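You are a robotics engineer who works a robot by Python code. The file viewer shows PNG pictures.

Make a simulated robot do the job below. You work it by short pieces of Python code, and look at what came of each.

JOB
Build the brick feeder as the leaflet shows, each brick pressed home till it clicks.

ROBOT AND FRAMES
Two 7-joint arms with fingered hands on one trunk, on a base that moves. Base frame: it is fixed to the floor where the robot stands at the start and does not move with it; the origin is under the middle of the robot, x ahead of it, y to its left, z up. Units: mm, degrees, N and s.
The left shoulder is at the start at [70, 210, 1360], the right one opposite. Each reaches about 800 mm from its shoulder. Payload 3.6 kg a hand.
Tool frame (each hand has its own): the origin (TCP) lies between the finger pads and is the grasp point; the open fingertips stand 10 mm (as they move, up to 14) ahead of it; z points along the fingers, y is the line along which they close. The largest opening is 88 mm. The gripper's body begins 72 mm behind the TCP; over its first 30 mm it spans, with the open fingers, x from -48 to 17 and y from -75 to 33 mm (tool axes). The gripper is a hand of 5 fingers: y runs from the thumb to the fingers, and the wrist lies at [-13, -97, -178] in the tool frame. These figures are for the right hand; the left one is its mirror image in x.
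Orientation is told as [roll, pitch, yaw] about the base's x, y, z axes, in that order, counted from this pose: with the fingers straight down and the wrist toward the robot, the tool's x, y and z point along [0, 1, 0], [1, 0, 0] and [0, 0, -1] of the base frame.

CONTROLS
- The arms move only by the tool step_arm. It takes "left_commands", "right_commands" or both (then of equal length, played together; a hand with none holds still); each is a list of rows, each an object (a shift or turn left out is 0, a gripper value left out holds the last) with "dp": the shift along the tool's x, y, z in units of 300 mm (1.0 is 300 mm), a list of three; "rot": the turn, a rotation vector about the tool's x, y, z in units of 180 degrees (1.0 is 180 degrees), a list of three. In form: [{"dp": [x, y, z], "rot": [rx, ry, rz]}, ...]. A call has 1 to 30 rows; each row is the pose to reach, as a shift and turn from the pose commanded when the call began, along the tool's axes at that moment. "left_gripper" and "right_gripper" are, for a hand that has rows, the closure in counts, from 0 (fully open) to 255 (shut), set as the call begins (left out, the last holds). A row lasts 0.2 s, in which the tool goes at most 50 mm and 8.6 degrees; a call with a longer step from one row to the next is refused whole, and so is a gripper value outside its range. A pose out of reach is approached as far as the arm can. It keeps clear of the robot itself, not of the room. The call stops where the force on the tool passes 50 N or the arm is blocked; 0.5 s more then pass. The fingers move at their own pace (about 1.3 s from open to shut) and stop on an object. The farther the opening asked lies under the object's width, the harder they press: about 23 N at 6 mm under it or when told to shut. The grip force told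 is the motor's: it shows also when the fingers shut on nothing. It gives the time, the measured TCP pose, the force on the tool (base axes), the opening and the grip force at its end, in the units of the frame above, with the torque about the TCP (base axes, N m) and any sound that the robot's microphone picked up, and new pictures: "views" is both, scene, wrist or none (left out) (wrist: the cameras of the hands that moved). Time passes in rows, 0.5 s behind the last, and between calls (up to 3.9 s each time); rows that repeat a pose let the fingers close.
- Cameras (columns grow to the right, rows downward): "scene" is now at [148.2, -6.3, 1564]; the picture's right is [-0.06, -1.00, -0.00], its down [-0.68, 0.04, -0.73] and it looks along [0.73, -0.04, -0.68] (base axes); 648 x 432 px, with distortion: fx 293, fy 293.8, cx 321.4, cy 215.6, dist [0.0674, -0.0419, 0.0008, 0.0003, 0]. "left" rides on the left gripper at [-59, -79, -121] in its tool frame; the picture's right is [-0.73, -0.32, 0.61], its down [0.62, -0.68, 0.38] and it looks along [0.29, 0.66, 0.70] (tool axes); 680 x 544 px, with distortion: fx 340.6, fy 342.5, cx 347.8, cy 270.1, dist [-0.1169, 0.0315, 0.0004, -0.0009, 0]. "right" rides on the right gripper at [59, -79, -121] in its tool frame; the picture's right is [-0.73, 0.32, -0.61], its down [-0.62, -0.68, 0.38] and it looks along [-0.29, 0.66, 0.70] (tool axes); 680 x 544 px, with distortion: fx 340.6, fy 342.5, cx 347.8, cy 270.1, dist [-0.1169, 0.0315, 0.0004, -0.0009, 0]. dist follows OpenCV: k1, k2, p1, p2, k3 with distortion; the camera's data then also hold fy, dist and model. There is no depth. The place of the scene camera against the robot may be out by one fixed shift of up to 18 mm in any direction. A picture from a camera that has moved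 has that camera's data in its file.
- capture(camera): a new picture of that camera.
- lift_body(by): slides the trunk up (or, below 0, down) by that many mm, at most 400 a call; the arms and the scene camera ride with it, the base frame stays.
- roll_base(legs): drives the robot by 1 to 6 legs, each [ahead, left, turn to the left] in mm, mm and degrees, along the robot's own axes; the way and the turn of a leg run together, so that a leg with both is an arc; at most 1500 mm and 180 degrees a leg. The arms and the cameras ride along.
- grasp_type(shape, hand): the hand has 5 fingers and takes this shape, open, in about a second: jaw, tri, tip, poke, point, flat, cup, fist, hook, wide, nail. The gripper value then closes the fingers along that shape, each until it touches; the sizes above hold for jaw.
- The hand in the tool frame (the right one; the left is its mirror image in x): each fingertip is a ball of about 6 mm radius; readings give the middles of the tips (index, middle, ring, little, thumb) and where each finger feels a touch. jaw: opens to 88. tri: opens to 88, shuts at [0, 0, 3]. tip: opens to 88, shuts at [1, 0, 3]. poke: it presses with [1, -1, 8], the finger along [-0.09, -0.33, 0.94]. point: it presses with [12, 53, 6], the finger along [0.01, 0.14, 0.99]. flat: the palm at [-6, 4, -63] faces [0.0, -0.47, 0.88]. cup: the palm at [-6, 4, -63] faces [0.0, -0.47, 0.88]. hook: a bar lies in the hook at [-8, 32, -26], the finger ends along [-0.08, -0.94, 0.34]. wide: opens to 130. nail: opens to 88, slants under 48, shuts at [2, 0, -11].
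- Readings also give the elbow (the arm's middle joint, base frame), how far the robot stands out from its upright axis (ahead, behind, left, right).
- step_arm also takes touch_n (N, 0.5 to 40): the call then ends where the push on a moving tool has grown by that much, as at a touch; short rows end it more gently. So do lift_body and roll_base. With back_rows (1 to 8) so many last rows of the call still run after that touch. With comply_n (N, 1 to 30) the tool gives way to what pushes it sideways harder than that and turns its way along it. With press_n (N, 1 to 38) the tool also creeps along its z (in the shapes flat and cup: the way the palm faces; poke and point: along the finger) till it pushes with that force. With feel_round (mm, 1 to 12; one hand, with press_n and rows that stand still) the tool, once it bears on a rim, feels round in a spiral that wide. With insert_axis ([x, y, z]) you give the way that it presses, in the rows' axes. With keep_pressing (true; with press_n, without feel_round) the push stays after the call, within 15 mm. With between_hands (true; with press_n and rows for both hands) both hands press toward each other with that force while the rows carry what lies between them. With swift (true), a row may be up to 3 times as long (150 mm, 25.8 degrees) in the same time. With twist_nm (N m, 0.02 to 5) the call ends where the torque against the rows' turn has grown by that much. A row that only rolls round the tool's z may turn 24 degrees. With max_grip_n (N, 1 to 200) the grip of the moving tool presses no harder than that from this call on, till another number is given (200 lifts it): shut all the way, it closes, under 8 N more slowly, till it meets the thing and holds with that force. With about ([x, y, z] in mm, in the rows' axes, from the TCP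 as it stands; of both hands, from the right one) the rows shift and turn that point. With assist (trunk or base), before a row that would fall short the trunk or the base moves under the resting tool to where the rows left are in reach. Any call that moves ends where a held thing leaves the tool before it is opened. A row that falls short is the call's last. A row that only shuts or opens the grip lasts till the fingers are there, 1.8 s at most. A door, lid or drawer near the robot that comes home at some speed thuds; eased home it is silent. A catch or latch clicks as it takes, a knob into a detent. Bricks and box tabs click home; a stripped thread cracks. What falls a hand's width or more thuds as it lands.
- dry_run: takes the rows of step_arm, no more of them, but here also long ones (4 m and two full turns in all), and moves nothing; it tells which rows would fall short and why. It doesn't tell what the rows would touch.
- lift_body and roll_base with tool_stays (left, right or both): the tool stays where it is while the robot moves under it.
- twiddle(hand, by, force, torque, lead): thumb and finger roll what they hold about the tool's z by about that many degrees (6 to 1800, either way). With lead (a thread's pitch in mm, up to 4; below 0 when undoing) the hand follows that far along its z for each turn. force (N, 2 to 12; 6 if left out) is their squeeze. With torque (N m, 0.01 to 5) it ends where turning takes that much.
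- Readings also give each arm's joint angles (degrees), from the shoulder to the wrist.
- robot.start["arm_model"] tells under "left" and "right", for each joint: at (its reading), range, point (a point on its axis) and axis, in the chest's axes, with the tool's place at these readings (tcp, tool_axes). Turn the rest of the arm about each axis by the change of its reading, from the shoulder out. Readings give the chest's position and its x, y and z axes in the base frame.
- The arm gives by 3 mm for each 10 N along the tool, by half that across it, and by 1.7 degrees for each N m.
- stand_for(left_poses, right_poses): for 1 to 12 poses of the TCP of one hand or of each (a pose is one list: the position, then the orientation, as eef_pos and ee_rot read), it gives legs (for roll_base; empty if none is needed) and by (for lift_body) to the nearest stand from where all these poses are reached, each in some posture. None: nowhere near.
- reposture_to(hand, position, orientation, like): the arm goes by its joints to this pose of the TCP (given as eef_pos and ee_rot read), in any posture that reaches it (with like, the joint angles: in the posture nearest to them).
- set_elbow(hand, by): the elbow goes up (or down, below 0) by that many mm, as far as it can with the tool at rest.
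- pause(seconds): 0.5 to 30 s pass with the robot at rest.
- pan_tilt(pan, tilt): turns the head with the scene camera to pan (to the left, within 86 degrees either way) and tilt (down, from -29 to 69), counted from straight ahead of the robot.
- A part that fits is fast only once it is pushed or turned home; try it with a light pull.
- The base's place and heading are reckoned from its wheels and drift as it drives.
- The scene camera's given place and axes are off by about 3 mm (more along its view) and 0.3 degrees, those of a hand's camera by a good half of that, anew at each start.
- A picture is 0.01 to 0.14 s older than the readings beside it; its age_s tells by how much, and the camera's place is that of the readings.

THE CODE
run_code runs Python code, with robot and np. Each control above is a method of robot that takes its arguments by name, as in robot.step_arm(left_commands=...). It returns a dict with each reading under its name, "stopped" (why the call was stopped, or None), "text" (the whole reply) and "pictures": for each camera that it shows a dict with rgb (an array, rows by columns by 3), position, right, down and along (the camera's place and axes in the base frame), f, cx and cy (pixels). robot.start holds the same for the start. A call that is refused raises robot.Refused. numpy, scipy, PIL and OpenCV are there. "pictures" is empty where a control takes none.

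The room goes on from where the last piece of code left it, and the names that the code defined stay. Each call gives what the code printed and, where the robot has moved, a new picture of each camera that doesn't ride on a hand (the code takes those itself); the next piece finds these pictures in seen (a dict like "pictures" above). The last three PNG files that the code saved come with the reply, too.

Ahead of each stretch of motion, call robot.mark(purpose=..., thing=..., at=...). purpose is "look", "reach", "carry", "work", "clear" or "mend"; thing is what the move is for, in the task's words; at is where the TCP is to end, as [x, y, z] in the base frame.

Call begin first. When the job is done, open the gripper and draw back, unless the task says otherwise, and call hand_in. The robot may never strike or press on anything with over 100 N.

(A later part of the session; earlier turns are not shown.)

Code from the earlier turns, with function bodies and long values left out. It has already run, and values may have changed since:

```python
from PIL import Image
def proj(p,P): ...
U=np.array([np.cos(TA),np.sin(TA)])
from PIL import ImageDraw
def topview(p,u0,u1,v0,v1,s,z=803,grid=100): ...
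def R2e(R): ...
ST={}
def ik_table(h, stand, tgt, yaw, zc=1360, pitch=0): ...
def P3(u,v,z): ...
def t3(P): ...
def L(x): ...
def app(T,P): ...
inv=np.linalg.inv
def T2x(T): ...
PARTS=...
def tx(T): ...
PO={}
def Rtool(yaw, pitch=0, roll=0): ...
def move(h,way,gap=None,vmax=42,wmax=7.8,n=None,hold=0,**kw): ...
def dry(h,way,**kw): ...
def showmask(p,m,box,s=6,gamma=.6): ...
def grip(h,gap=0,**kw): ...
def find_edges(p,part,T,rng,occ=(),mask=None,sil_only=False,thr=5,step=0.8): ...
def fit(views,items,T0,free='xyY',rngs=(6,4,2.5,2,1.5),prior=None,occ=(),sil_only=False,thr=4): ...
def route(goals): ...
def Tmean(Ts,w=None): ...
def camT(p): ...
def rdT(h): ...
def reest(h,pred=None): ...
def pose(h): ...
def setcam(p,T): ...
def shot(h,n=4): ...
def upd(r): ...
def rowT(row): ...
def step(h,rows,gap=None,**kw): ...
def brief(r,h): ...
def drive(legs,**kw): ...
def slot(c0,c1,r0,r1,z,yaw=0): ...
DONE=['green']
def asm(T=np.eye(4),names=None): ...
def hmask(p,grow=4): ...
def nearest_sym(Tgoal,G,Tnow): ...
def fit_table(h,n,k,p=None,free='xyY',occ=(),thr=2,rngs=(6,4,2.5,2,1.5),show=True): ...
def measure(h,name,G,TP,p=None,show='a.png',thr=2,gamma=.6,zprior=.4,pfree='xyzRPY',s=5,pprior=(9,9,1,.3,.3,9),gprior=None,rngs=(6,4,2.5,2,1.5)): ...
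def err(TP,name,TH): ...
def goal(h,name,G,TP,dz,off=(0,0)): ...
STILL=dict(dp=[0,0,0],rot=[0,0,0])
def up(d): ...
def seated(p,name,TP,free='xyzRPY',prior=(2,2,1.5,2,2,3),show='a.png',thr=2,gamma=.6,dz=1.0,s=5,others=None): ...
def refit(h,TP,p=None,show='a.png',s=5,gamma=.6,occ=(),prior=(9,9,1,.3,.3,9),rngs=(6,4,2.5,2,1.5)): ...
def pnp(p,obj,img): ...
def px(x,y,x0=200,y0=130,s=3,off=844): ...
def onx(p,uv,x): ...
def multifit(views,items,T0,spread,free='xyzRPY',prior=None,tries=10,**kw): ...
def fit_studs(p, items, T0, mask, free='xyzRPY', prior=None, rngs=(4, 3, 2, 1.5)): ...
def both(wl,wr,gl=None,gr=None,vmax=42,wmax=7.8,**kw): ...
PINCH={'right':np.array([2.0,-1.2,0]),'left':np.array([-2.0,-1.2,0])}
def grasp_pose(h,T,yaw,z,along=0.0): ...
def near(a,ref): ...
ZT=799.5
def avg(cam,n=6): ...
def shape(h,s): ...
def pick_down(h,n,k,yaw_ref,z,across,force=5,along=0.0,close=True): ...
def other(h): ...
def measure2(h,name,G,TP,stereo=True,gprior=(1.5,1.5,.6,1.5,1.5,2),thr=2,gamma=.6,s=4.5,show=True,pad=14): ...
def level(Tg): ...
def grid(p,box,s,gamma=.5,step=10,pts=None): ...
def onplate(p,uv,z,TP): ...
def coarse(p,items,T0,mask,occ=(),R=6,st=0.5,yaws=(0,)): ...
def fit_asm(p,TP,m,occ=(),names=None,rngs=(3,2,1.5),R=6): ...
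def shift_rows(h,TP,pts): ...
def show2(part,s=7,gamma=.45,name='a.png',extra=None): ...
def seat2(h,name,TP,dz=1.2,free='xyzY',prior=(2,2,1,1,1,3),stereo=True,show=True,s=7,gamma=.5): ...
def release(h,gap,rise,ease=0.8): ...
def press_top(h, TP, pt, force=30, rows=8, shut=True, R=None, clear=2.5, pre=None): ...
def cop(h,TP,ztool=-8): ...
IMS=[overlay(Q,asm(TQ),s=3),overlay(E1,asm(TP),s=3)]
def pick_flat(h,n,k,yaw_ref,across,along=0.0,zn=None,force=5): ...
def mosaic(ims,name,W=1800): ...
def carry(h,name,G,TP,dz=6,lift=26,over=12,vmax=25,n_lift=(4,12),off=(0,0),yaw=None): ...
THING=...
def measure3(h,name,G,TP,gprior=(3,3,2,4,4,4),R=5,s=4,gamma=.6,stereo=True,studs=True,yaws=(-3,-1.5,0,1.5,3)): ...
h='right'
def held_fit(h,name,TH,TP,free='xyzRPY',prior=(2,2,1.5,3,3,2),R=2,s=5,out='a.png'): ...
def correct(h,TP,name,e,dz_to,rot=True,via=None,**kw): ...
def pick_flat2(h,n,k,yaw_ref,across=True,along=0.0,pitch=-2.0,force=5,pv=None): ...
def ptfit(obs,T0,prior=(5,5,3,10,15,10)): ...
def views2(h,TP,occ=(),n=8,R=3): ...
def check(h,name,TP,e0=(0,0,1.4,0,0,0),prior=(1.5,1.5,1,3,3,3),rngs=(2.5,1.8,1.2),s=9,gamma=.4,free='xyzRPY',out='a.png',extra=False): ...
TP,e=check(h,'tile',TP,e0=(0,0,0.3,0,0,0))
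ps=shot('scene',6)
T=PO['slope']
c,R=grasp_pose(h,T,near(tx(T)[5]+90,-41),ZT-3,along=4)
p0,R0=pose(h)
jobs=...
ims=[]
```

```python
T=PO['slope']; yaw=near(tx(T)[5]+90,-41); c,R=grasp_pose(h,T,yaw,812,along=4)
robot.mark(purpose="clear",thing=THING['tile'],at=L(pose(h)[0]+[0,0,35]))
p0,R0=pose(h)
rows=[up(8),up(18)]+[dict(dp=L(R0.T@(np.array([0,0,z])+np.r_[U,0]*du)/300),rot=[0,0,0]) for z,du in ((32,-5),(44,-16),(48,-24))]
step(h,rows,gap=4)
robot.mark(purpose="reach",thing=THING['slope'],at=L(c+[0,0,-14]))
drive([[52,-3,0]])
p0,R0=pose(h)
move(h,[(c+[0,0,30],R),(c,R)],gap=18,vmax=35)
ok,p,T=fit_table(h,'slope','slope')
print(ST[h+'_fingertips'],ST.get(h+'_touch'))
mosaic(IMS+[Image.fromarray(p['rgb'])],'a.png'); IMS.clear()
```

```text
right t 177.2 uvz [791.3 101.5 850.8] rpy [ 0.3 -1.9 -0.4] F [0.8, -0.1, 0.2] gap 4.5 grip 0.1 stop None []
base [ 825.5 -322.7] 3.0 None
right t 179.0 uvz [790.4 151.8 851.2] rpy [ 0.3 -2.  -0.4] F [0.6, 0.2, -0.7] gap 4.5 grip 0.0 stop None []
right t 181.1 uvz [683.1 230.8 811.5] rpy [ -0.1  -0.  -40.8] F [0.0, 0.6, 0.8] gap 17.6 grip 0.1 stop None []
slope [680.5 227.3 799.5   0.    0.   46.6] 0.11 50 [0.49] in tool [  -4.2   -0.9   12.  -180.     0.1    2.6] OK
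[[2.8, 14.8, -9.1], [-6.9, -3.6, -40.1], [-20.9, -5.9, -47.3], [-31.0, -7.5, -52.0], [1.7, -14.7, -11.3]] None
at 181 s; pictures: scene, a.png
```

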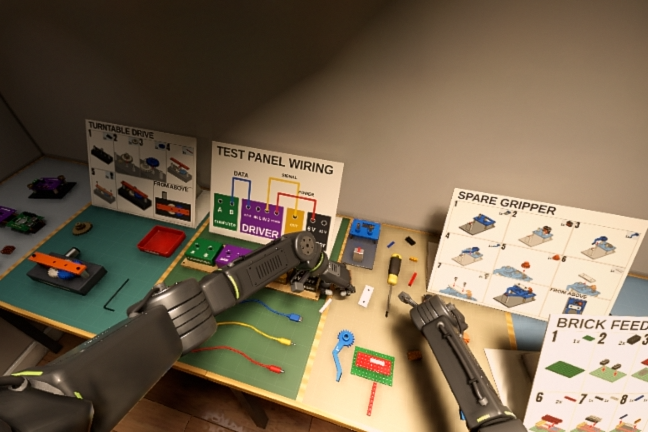

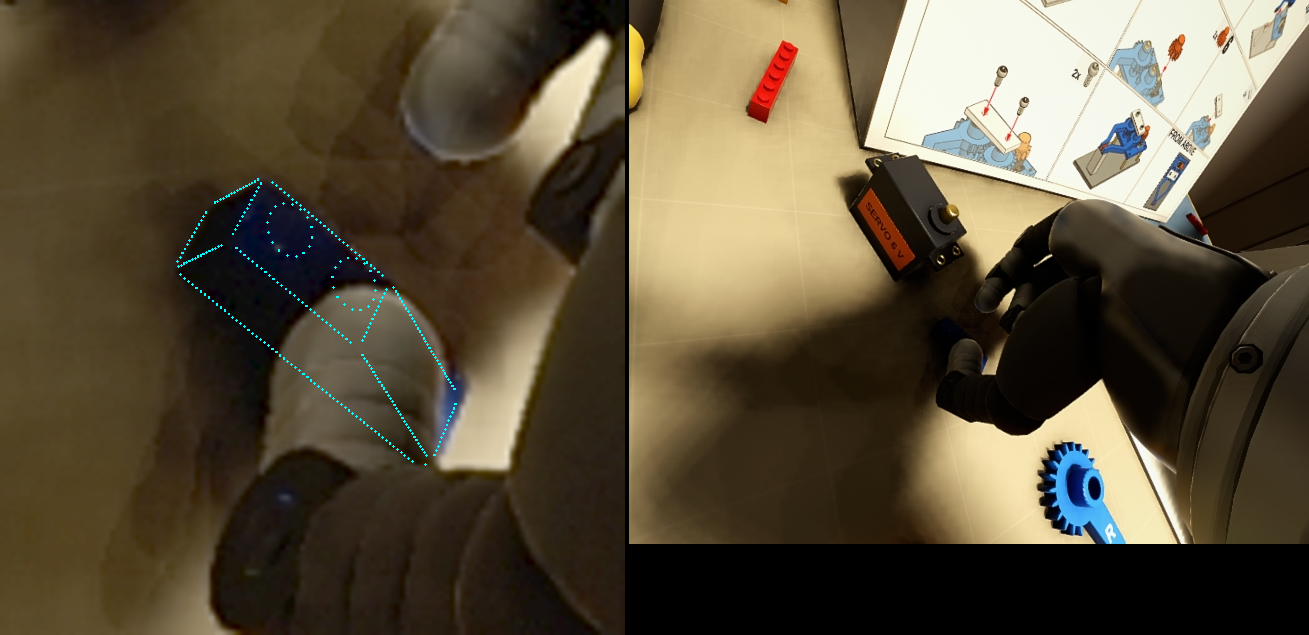

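```python
def down(h,n,k,yaw_ref,across=True,along=0.0,pitch=-2.0,nail=1.2,py=-0.3):
    T=PO[n]; yaw=near(tx(T)[5]+(90 if across else 0),yaw_ref)
    R=Rtool(yaw,pitch); pv=np.array([PINCH[h][0],py,-3.9])
    c=app(T,[along,0,nail])-R@pv
    move(h,[(c,R)],vmax=9)
    ok,p,T=fit_table(h,n,k); print(ST.get(h+'_touch'),ST[h+'_wrist_force'])
    return ok
def close(h,n,k,force=5):
    step(h,[STILL]*2,gap=0,max_grip_n=force); print(ST[h+'_fingertips'][0],ST[h+'_fingertips'][4],ST.get(h+'_touch'))
    ok,p,T=fit_table(h,n,k)
    return inv(p['tcp'])@T
ok=down(h,'slope','slope',-41,along=3.5,nail=1.3)
mosaic(IMS,'a.png'); IMS.clear()
```

```text
right t 182.3 uvz [681.4 229.3 796.6] rpy [ -0.   -1.9 -43.4] F [-0.3, -0.2, 0.4] gap 17.6 grip 0.1 stop None []
slope [680.5 228.2 799.5   0.    0.   49. ] 0.19 66 [0.48] in tool [  -1.4   -0.1   -2.9 -178.1    0.1   -2.4] OK
None [-0.3, -0.2, 0.4]
at 182 s; pictures: scene, a.png
```

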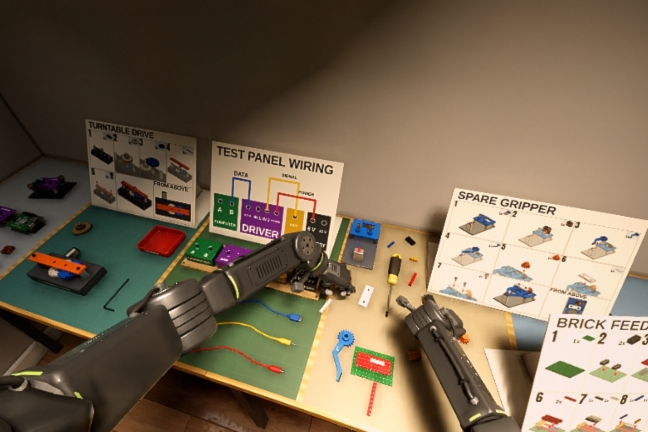

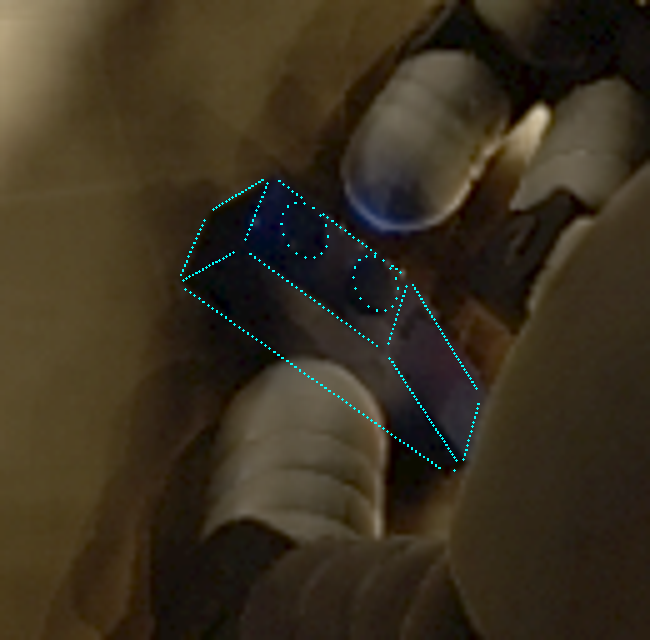

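```python
G=close(h,'slope','slope')
mosaic(IMS,'b.png'); IMS.clear()
if ST.get(h+'_touch') and ST[h+'_touch'][0] and ST[h+'_touch'][4]:
    r=carry(h,'slope',G,TP,dz=6.5,lift=34,over=6,vmax=32,n_lift=(5,14),off=(1.0,0),yaw=3)
    G,TP,e=measure3(h,'slope',G,TP,R=2,s=5,yaws=(-3,-1.5,0,1.5,3),gprior=(2,2,1.5,5,5,4))
    show2(PARTS['slope'],s=8,gamma=.4,name='c.png')
```

```text
right t 184.2 uvz [681.5 229.6 796.4] rpy [ -0.   -1.9 -43.4] F [-0.01, -0.05, 0.43] gap 3.3 grip 4.9 stop None []
[3.4, 6.1, -9.6] [2.1, -9.9, -12.2] [[1.5, 1.7, -10.0], None, None, None, [1.4, -5.2, -10.4]]
slope [680.8 228.7 799.5   0.    0.   53.1] 0.14 27 [0.5] in tool [  -1.2   -0.1   -3.1 -178.1    0.2   -6.5] BAD
right t 186.9 uvz [851.4  97.8 819.9] rpy [ 0.4 -1.6 -3.8] F [-0.2, -0.6, 0.0] gap 3.8 grip 4.4 stop None []
   [3.4, 6.1, -9.6] [2.1, -9.9, -12.2] [[2.9, 1.4, -10.2], None, None, None, [1.9, -4.1, -10.8]]
 plate [824.2  94.5 798.1   0.2  -0.6  92.6] 0.11 575 moved [-0.6  0.4 -1.8 -0.1 -0.  -0.1]
 edges ERR [2.15, 0.26, 9.73, 3.12, 1.35, -0.85] 0.2 [44, 73] sd [0.1 0.1 0.1 1.1 0.4 0.3]
 held [  -1.2   -0.5   -4.3 -175.1   -1.    -5.6] moved [ 0.1  0.4  1.2  3.   1.2 -0.9]
at 187 s; pictures: scene, b.png, a.png, c.png
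```

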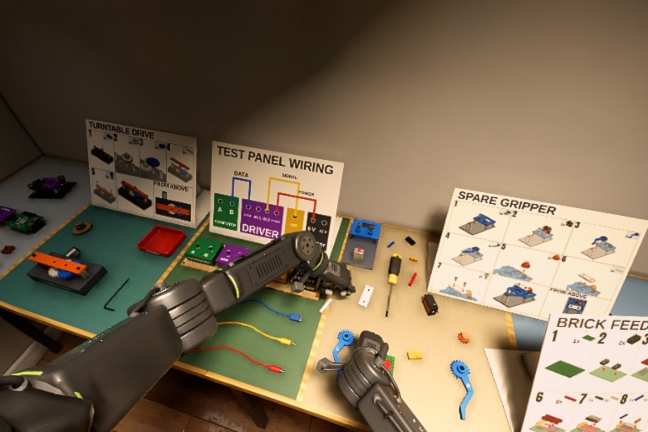

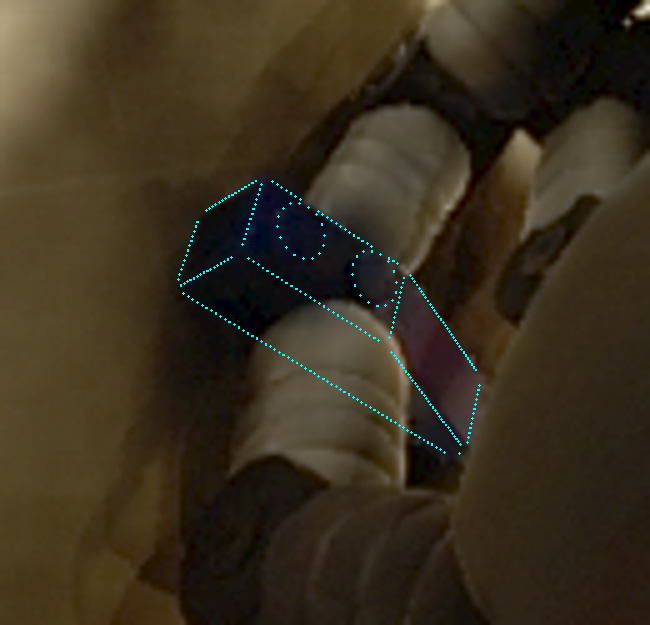

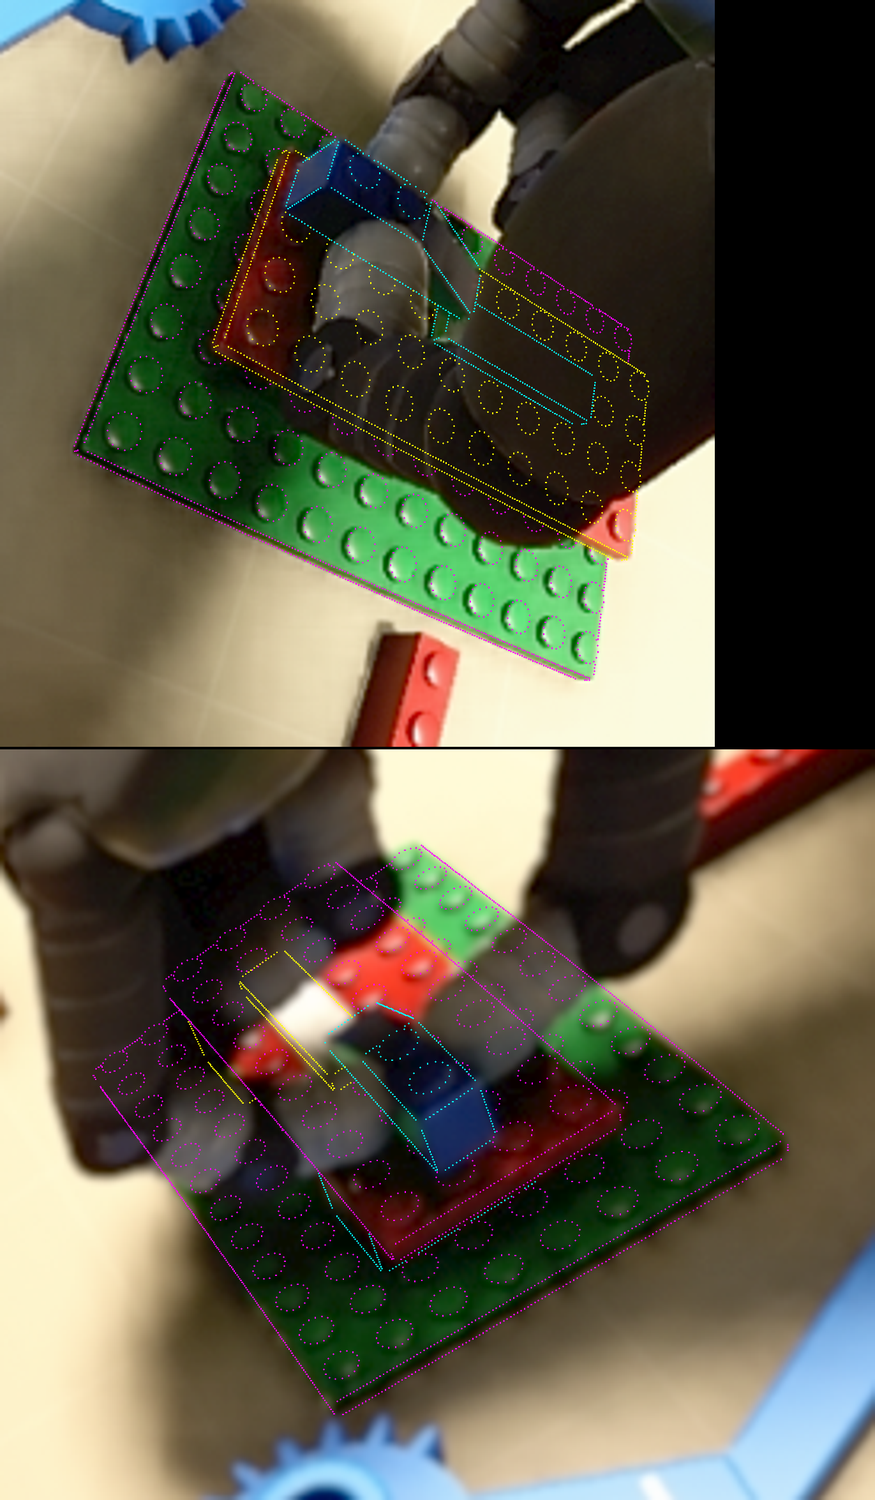

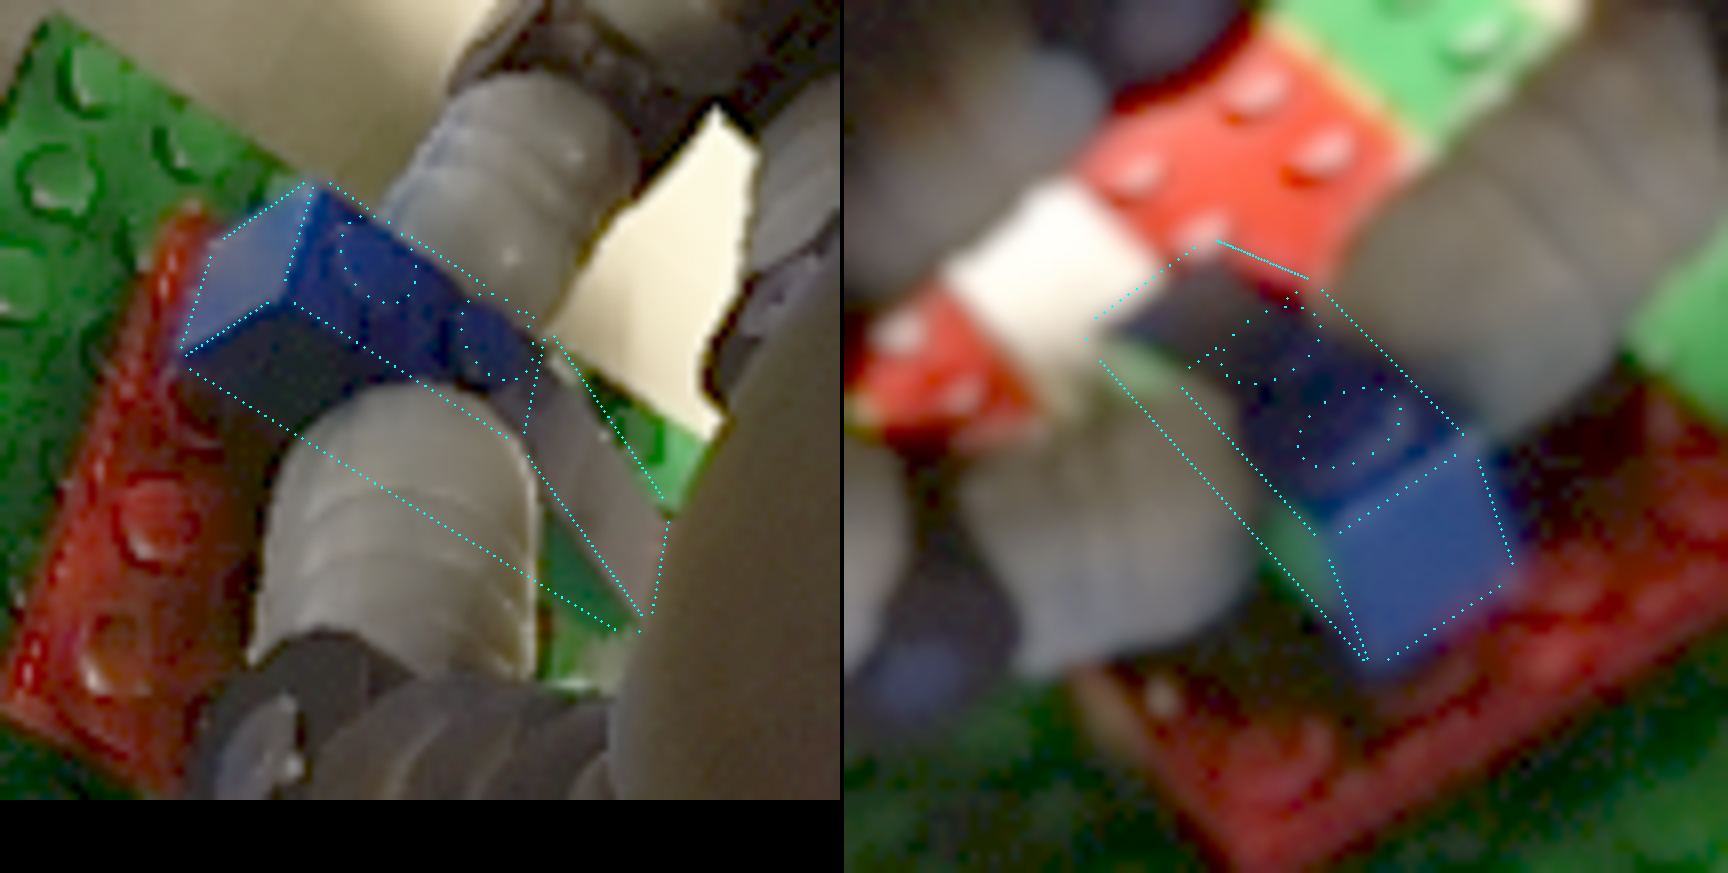

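```python
robot.mark(purpose="carry",thing=THING['slope'],at=L(pose(h)[0]+[0,0,-8]))
correct(h,TP,'slope',[2.1-.8,.2,9.2,0,0,-.85],2.7,via=[7.5,4.8])
print(ST[h+'_fingertips'][0],ST[h+'_fingertips'][4],ST.get(h+'_touch'))
TP,e=check(h,'slope',TP,e0=(.8,0,2.7,1.5,0,0),s=8)
```

```text
right t 187.8 uvz [849.9  97.9 814. ] rpy [ 0.5 -1.7 -2.9] F [-1.0, -0.3, -0.1] gap 3.8 grip 4.8 stop None []
[3.4, 6.1, -9.6] [2.1, -9.9, -12.2] [[2.6, 1.7, -10.3], None, None, None, [2.3, -6.1, -10.5]]
 asm [824.4  94.8 798.7   0.3  -0.3  92.6] 0.11 573 moved [ 0.2 -0.3  0.5  0.2  0.4 -0. ]
  slope ERR [0.42, 1.2, 3.4, 3.19, 0.36, -2.23] 0.17 [42, 41] sd [0.1 0.1 0.1 1.1 0.5 0.4] in tool [  -1.1   -1.1   -4.2 -174.8   -0.6   -3.4]
at 188 s; pictures: scene, a.png
```

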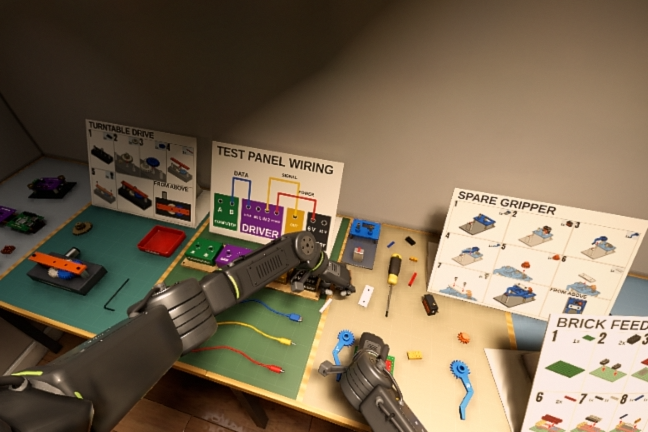

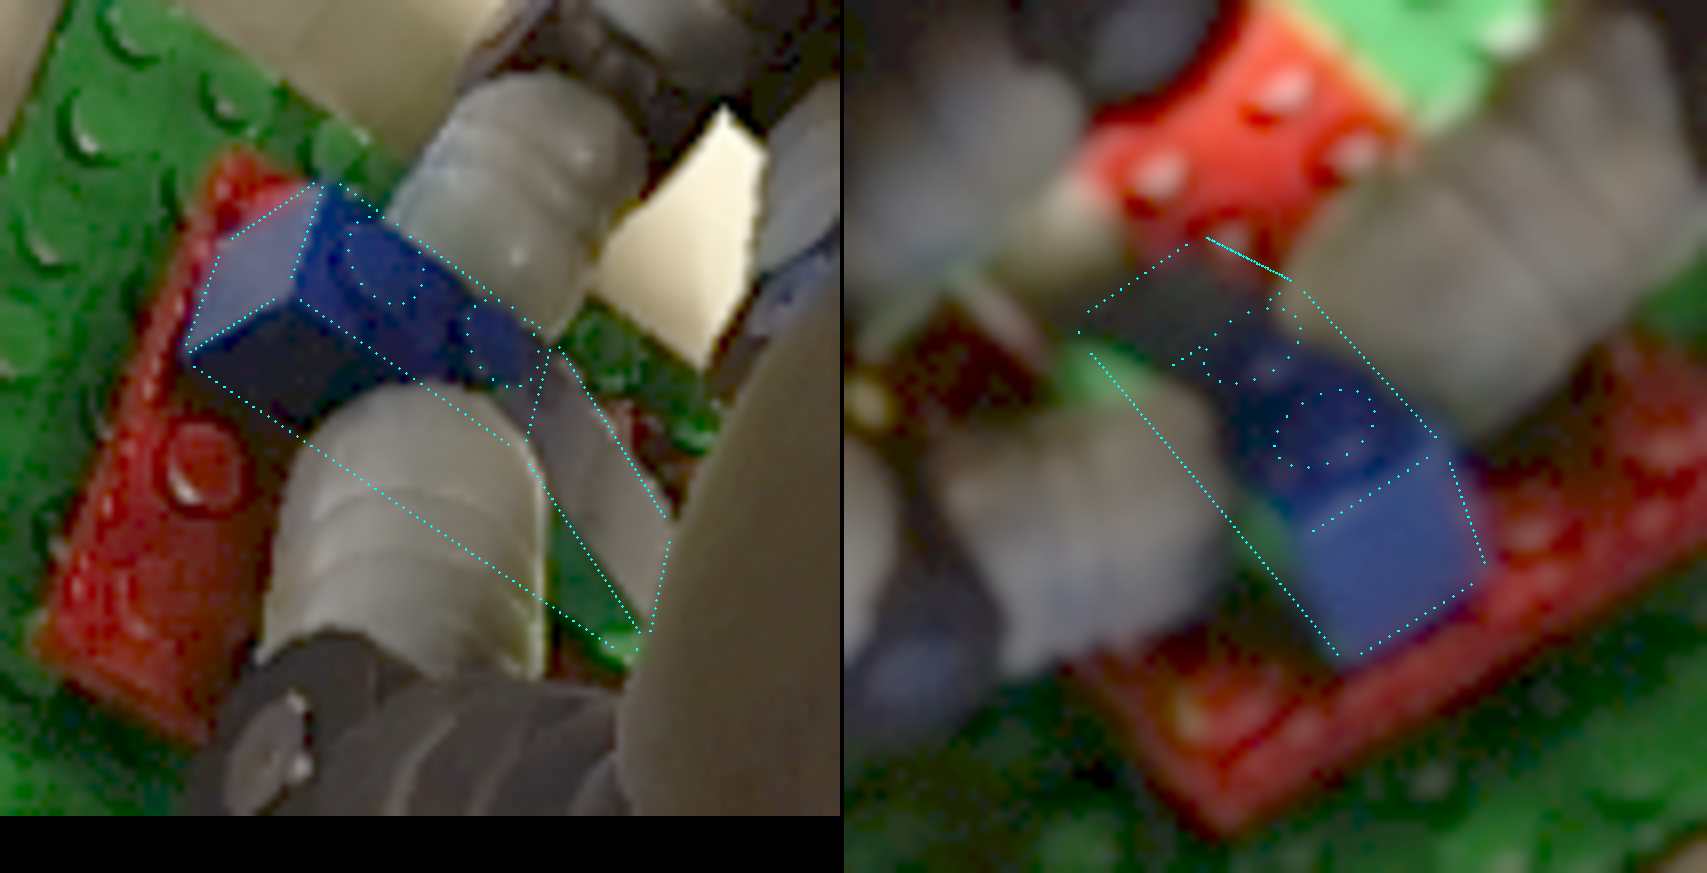

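```python
def grids(T,c=(0,0,4),w=(48,42),w2=(30,30),s=(11,16),gamma=.42):
    ims=[]
    for (v,_),ww,ss in zip(measure2.views,(w,w2),s):
        uv=np.ravel(proj(v,app(T,c))); x0,y0=int(uv[0])-ww[0],int(uv[1])-ww[1]
        ims.append(grid(v,(x0,y0,x0+2*ww[0],y0+2*ww[1]),ss,gamma=gamma,step=5))
    ims[0].save('a.png'); ims[1].save('b.png')
grids(measure2.TH,s=(13,17),w2=(34,32))
```

```text
at 188 s; pictures: a.png, b.png
```

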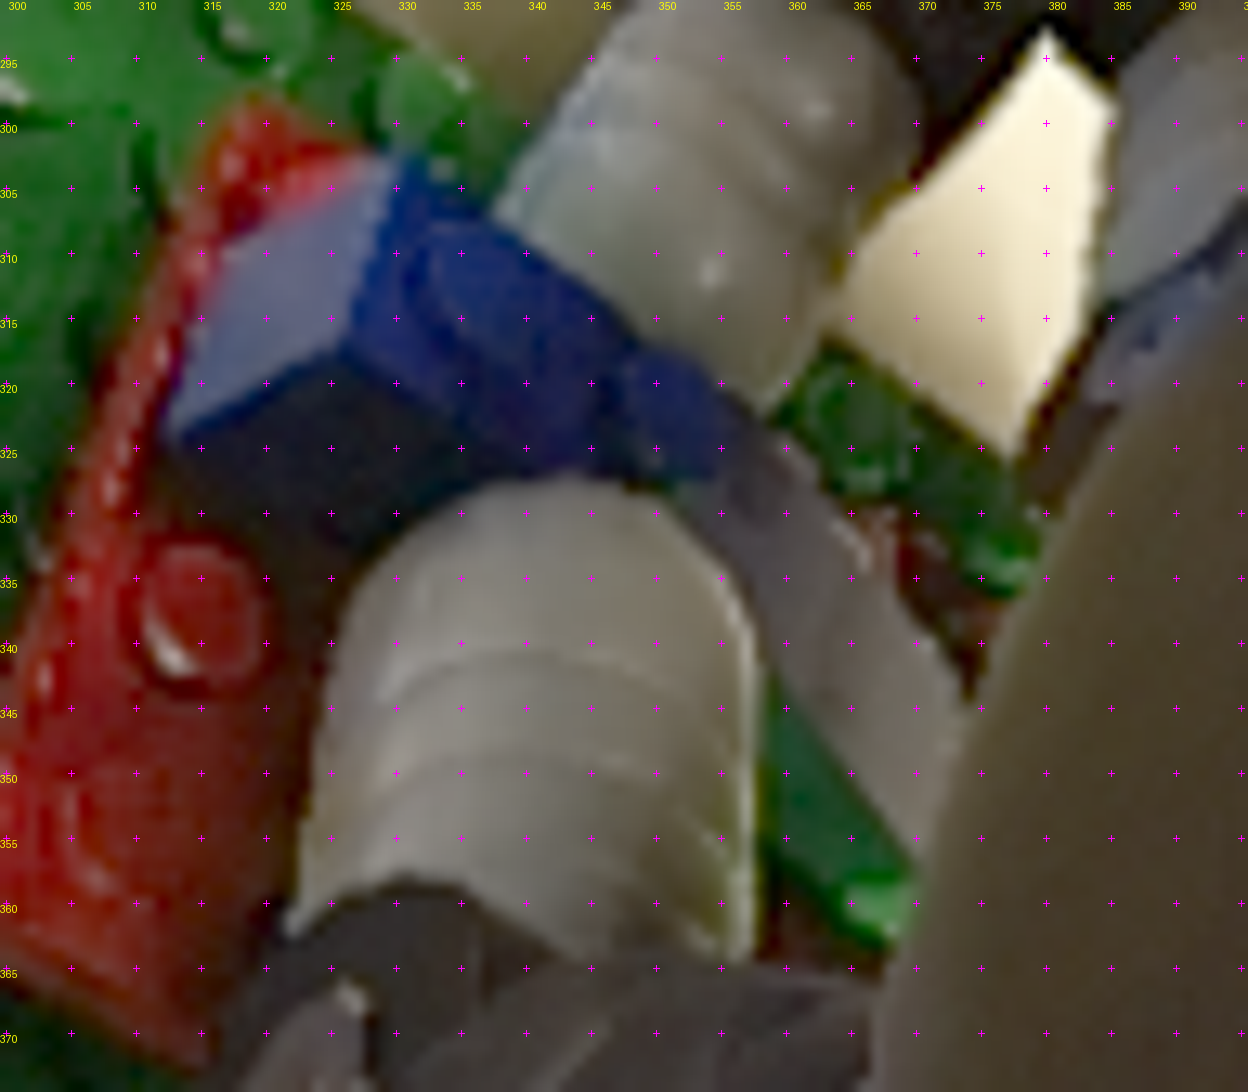

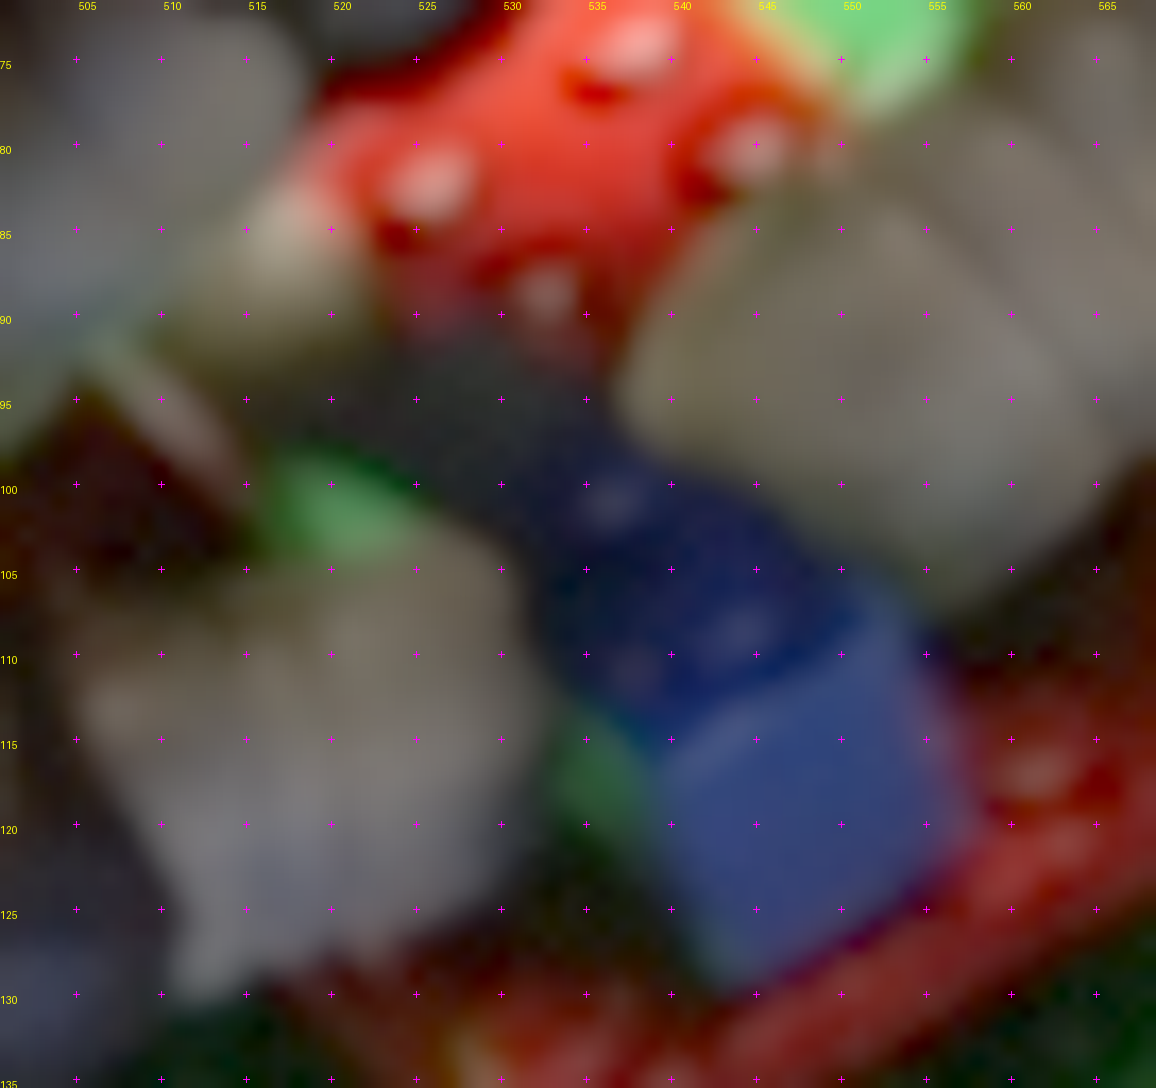

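```python
(p,m),(q,mq)=measure2.views
E4=[(15.9,-3.9,9.6),(15.9,3.9,9.6),(15.9,3.9,0),(15.9,-3.9,0)]
o1=(p,E4,[(330.3,302.0),(326.2,317.2),(312.3,325.0),(317,310)],1)
o2=(q,E4,[(538.8,116),(553,107.5),(558,121.3),(543.3,130.3)],1)
o3=(q,[(-15.9,-3.9,1.7),(-15.9,3.9,1.7)],[(515.5,96.5),(528,89.5)],.5)
o4=(p,[(-15.9,3.9,0)],[(368,363)],.4)
T1=ptfit([o1,o2,o3,o4],measure2.TH); print(err(TP,'slope',T1),ptfit.res,T2x(inv(p['tcp'])@T1))
print('end face centre',app(inv(TP),app(T1,[15.9,0,0])))
T2=fit([(p,m),(q,mq)],PARTS['slope'],T1,free='xyzRPY',prior=(1,1,1,3,3,3),thr=2,rngs=(1.2,1.0),occ=asm(TP)); print(err(TP,'slope',T2),fit.med,fit.b)
measure2.TH=T1; show2(PARTS['slope'],s=8,gamma=.4,extra=asm(TP,names=['redp','tile']))
```

```text
[0.19, 0.83, 3.04, 1.61, -0.44, -0.88] [ 0.4  0.2 -0.4 -0.1  0.1 -0.2  0.6  0.2  0.5  1.   0.3  0.5 -0.8 -0.6  0.3 -1.1  0.6  0.7  0.4  0.1 -0.3 -1. ] [  -1.3   -0.7   -3.9 -176.4    0.3   -4.6]
end face centre [40.1 -3.4 19.2]
[0.43, 1.21, 3.41, 3.0, 0.28, -2.36] 0.16 [0.47, 0.83]
at 188 s; pictures: a.png
```

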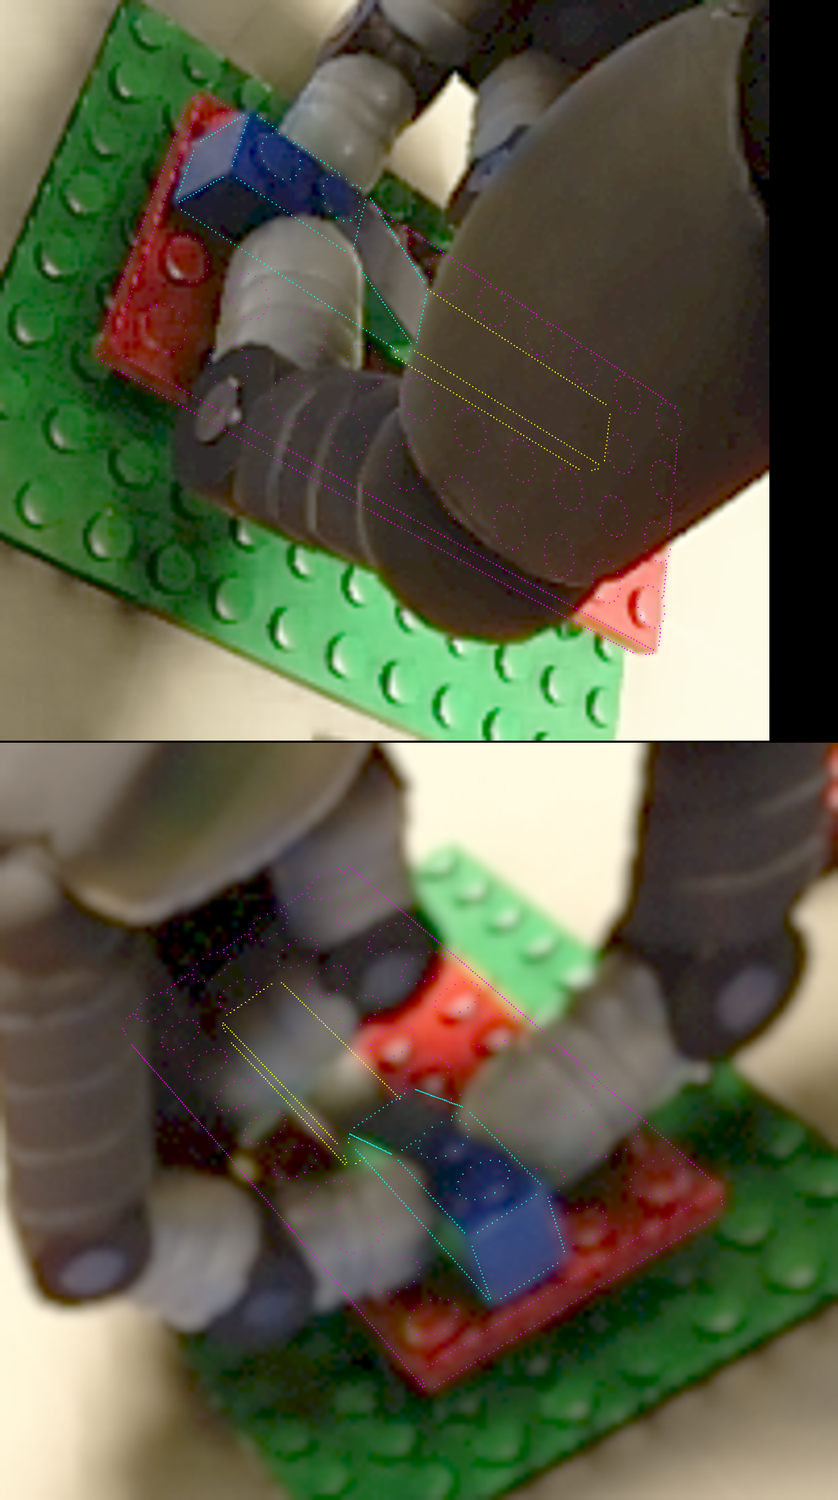

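```python
correct(h,TP,'slope',[.3,.95,3.1,0,0,-1.4],0.7,via=[2.7,1.6])
print(ST[h+'_fingertips'][0],ST[h+'_fingertips'][4],ST.get(h+'_touch'))
TP,e=check(h,'slope',TP,e0=(0,0,1.4,0,0,0),s=8)
grids(measure2.TH,s=(11,14),w2=(34,32)); show2(PARTS['slope'],s=8,gamma=.4,name='c.png')
```

```text
right t 188.7 uvz [849.3  98.7 812.1] rpy [ 0.6 -1.8 -1.4] F [-0.4, 0.1, 3.8] gap 4.4 grip 4.8 stop None []
[3.1, 5.3, -11.2] [2.1, -9.9, -12.2] [[2.7, 4.6, -7.9], None, None, None, [2.6, -6.7, -9.9]]
 asm [824.2  94.8 798.7   0.3  -0.4  92.7] 0.11 581 moved [-0.3  0.   0.1 -0.1 -0.1  0.1]
  slope ERR [-0.16, 0.14, 1.43, 1.39, 1.12, -1.02] 0.2 [52, 38] sd [0.1 0.3 0.2 1.1 0.8 1. ] in tool [  -1.2   -0.9   -4.2 -176.5   -1.3   -3.1]
at 189 s; pictures: scene, a.png, b.png, c.png
```

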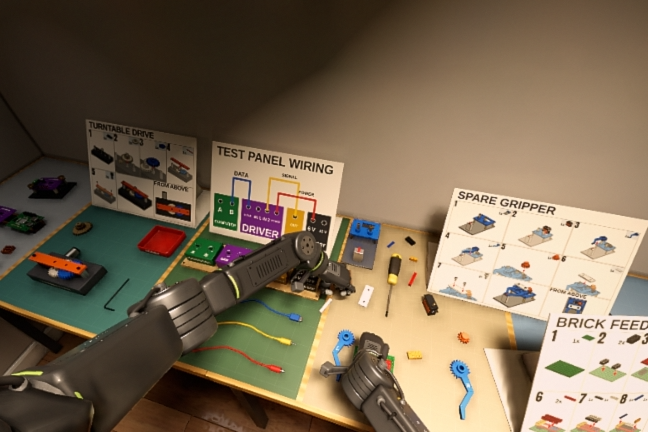

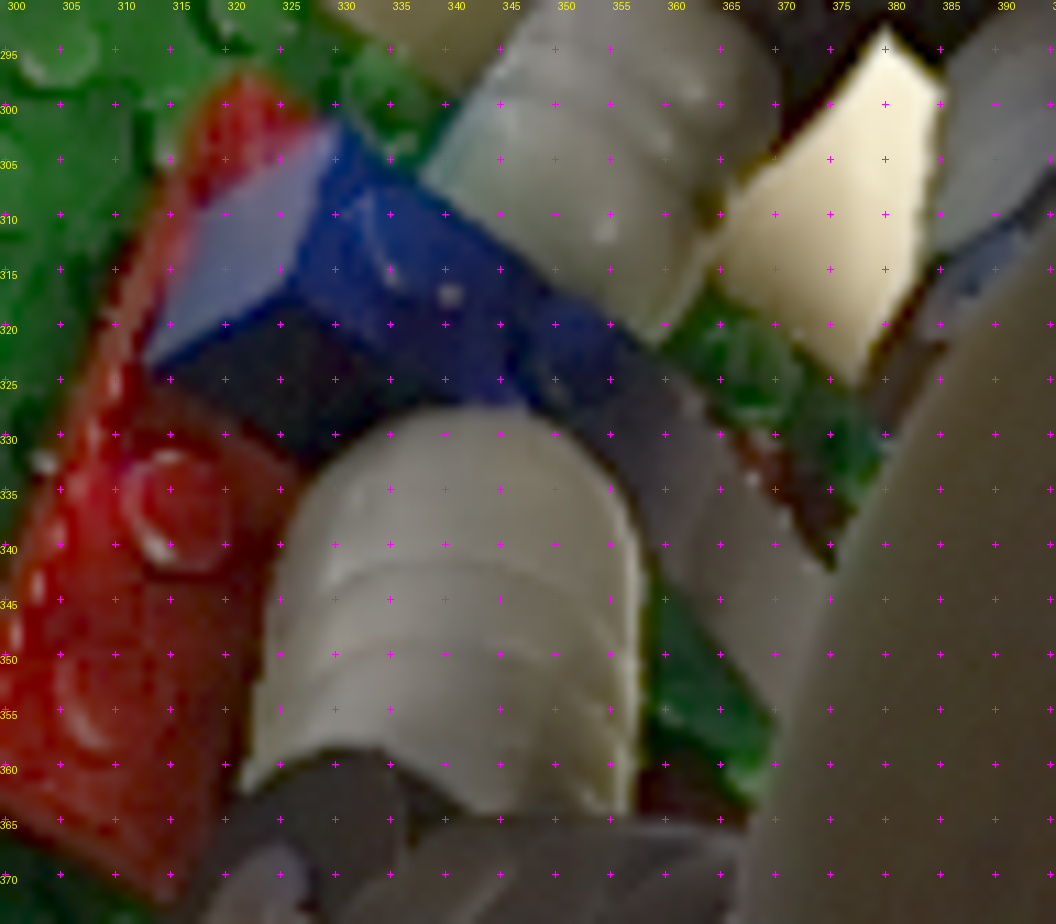

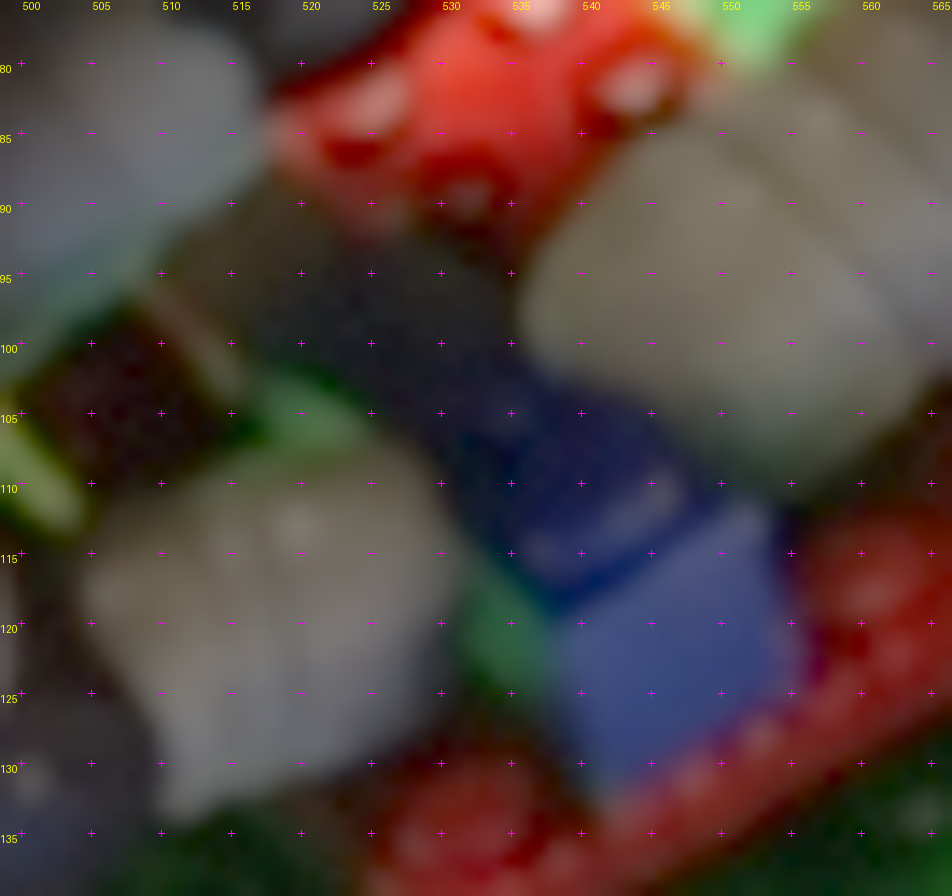

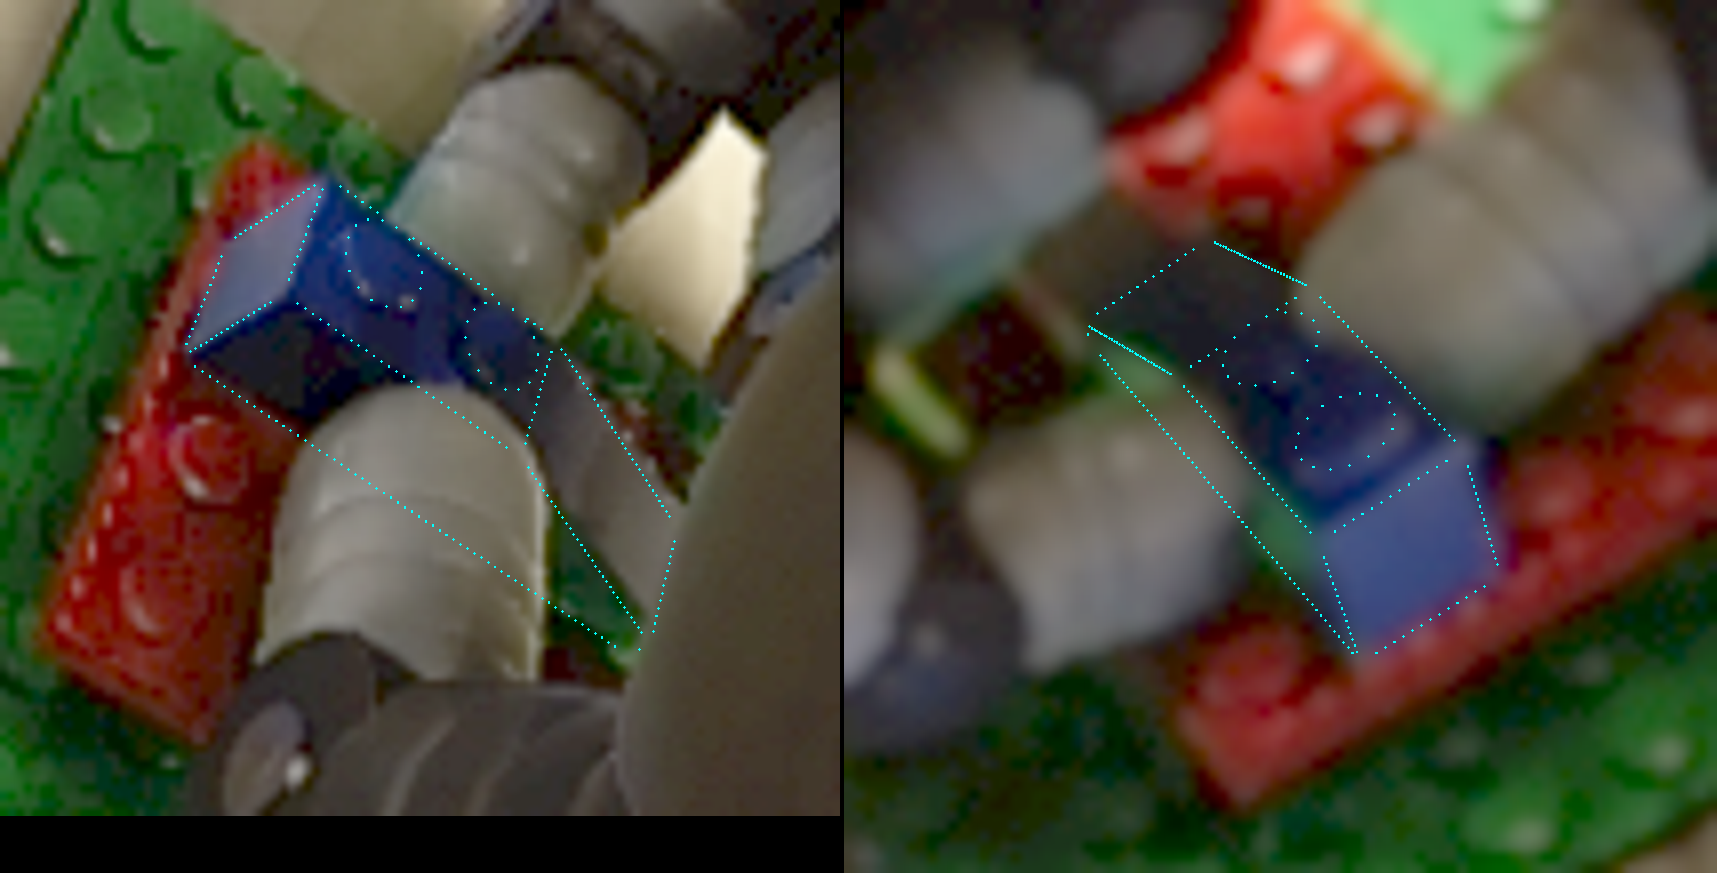

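```python
robot.mark(purpose="work",thing=THING['slope'],at=L(app(TP,[26,-4,22])))
r=step(h,[up(.9),up(1.3),up(4),up(10),up(15.5)],gap=13)
TP,e=check(h,'slope',TP,e0=(0,0,1.2,0,0,0),s=8)
```

```text
right t 190.8 uvz [849.2  98.2 826.8] rpy [ 0.6 -1.7 -1.3] F [0.9, -0.1, 0.4] gap 13.8 grip 0.0 stop None []
 asm [824.3  94.8 799.7   0.1  -0.4  92.7] 0.14 625 moved [ 0.1 -0.   1.  -0.2 -0.   0. ]
  slope ERR [-0.26, 0.12, 1.77, 1.36, 2.72, -0.65] 0.22 [72, 93] sd [0.1 0.1 0.1 0.9 0.6 0.4] in tool [  -1.3   -0.8    9.2 -176.8   -2.9   -3.5]
at 191 s; pictures: scene, a.png
```

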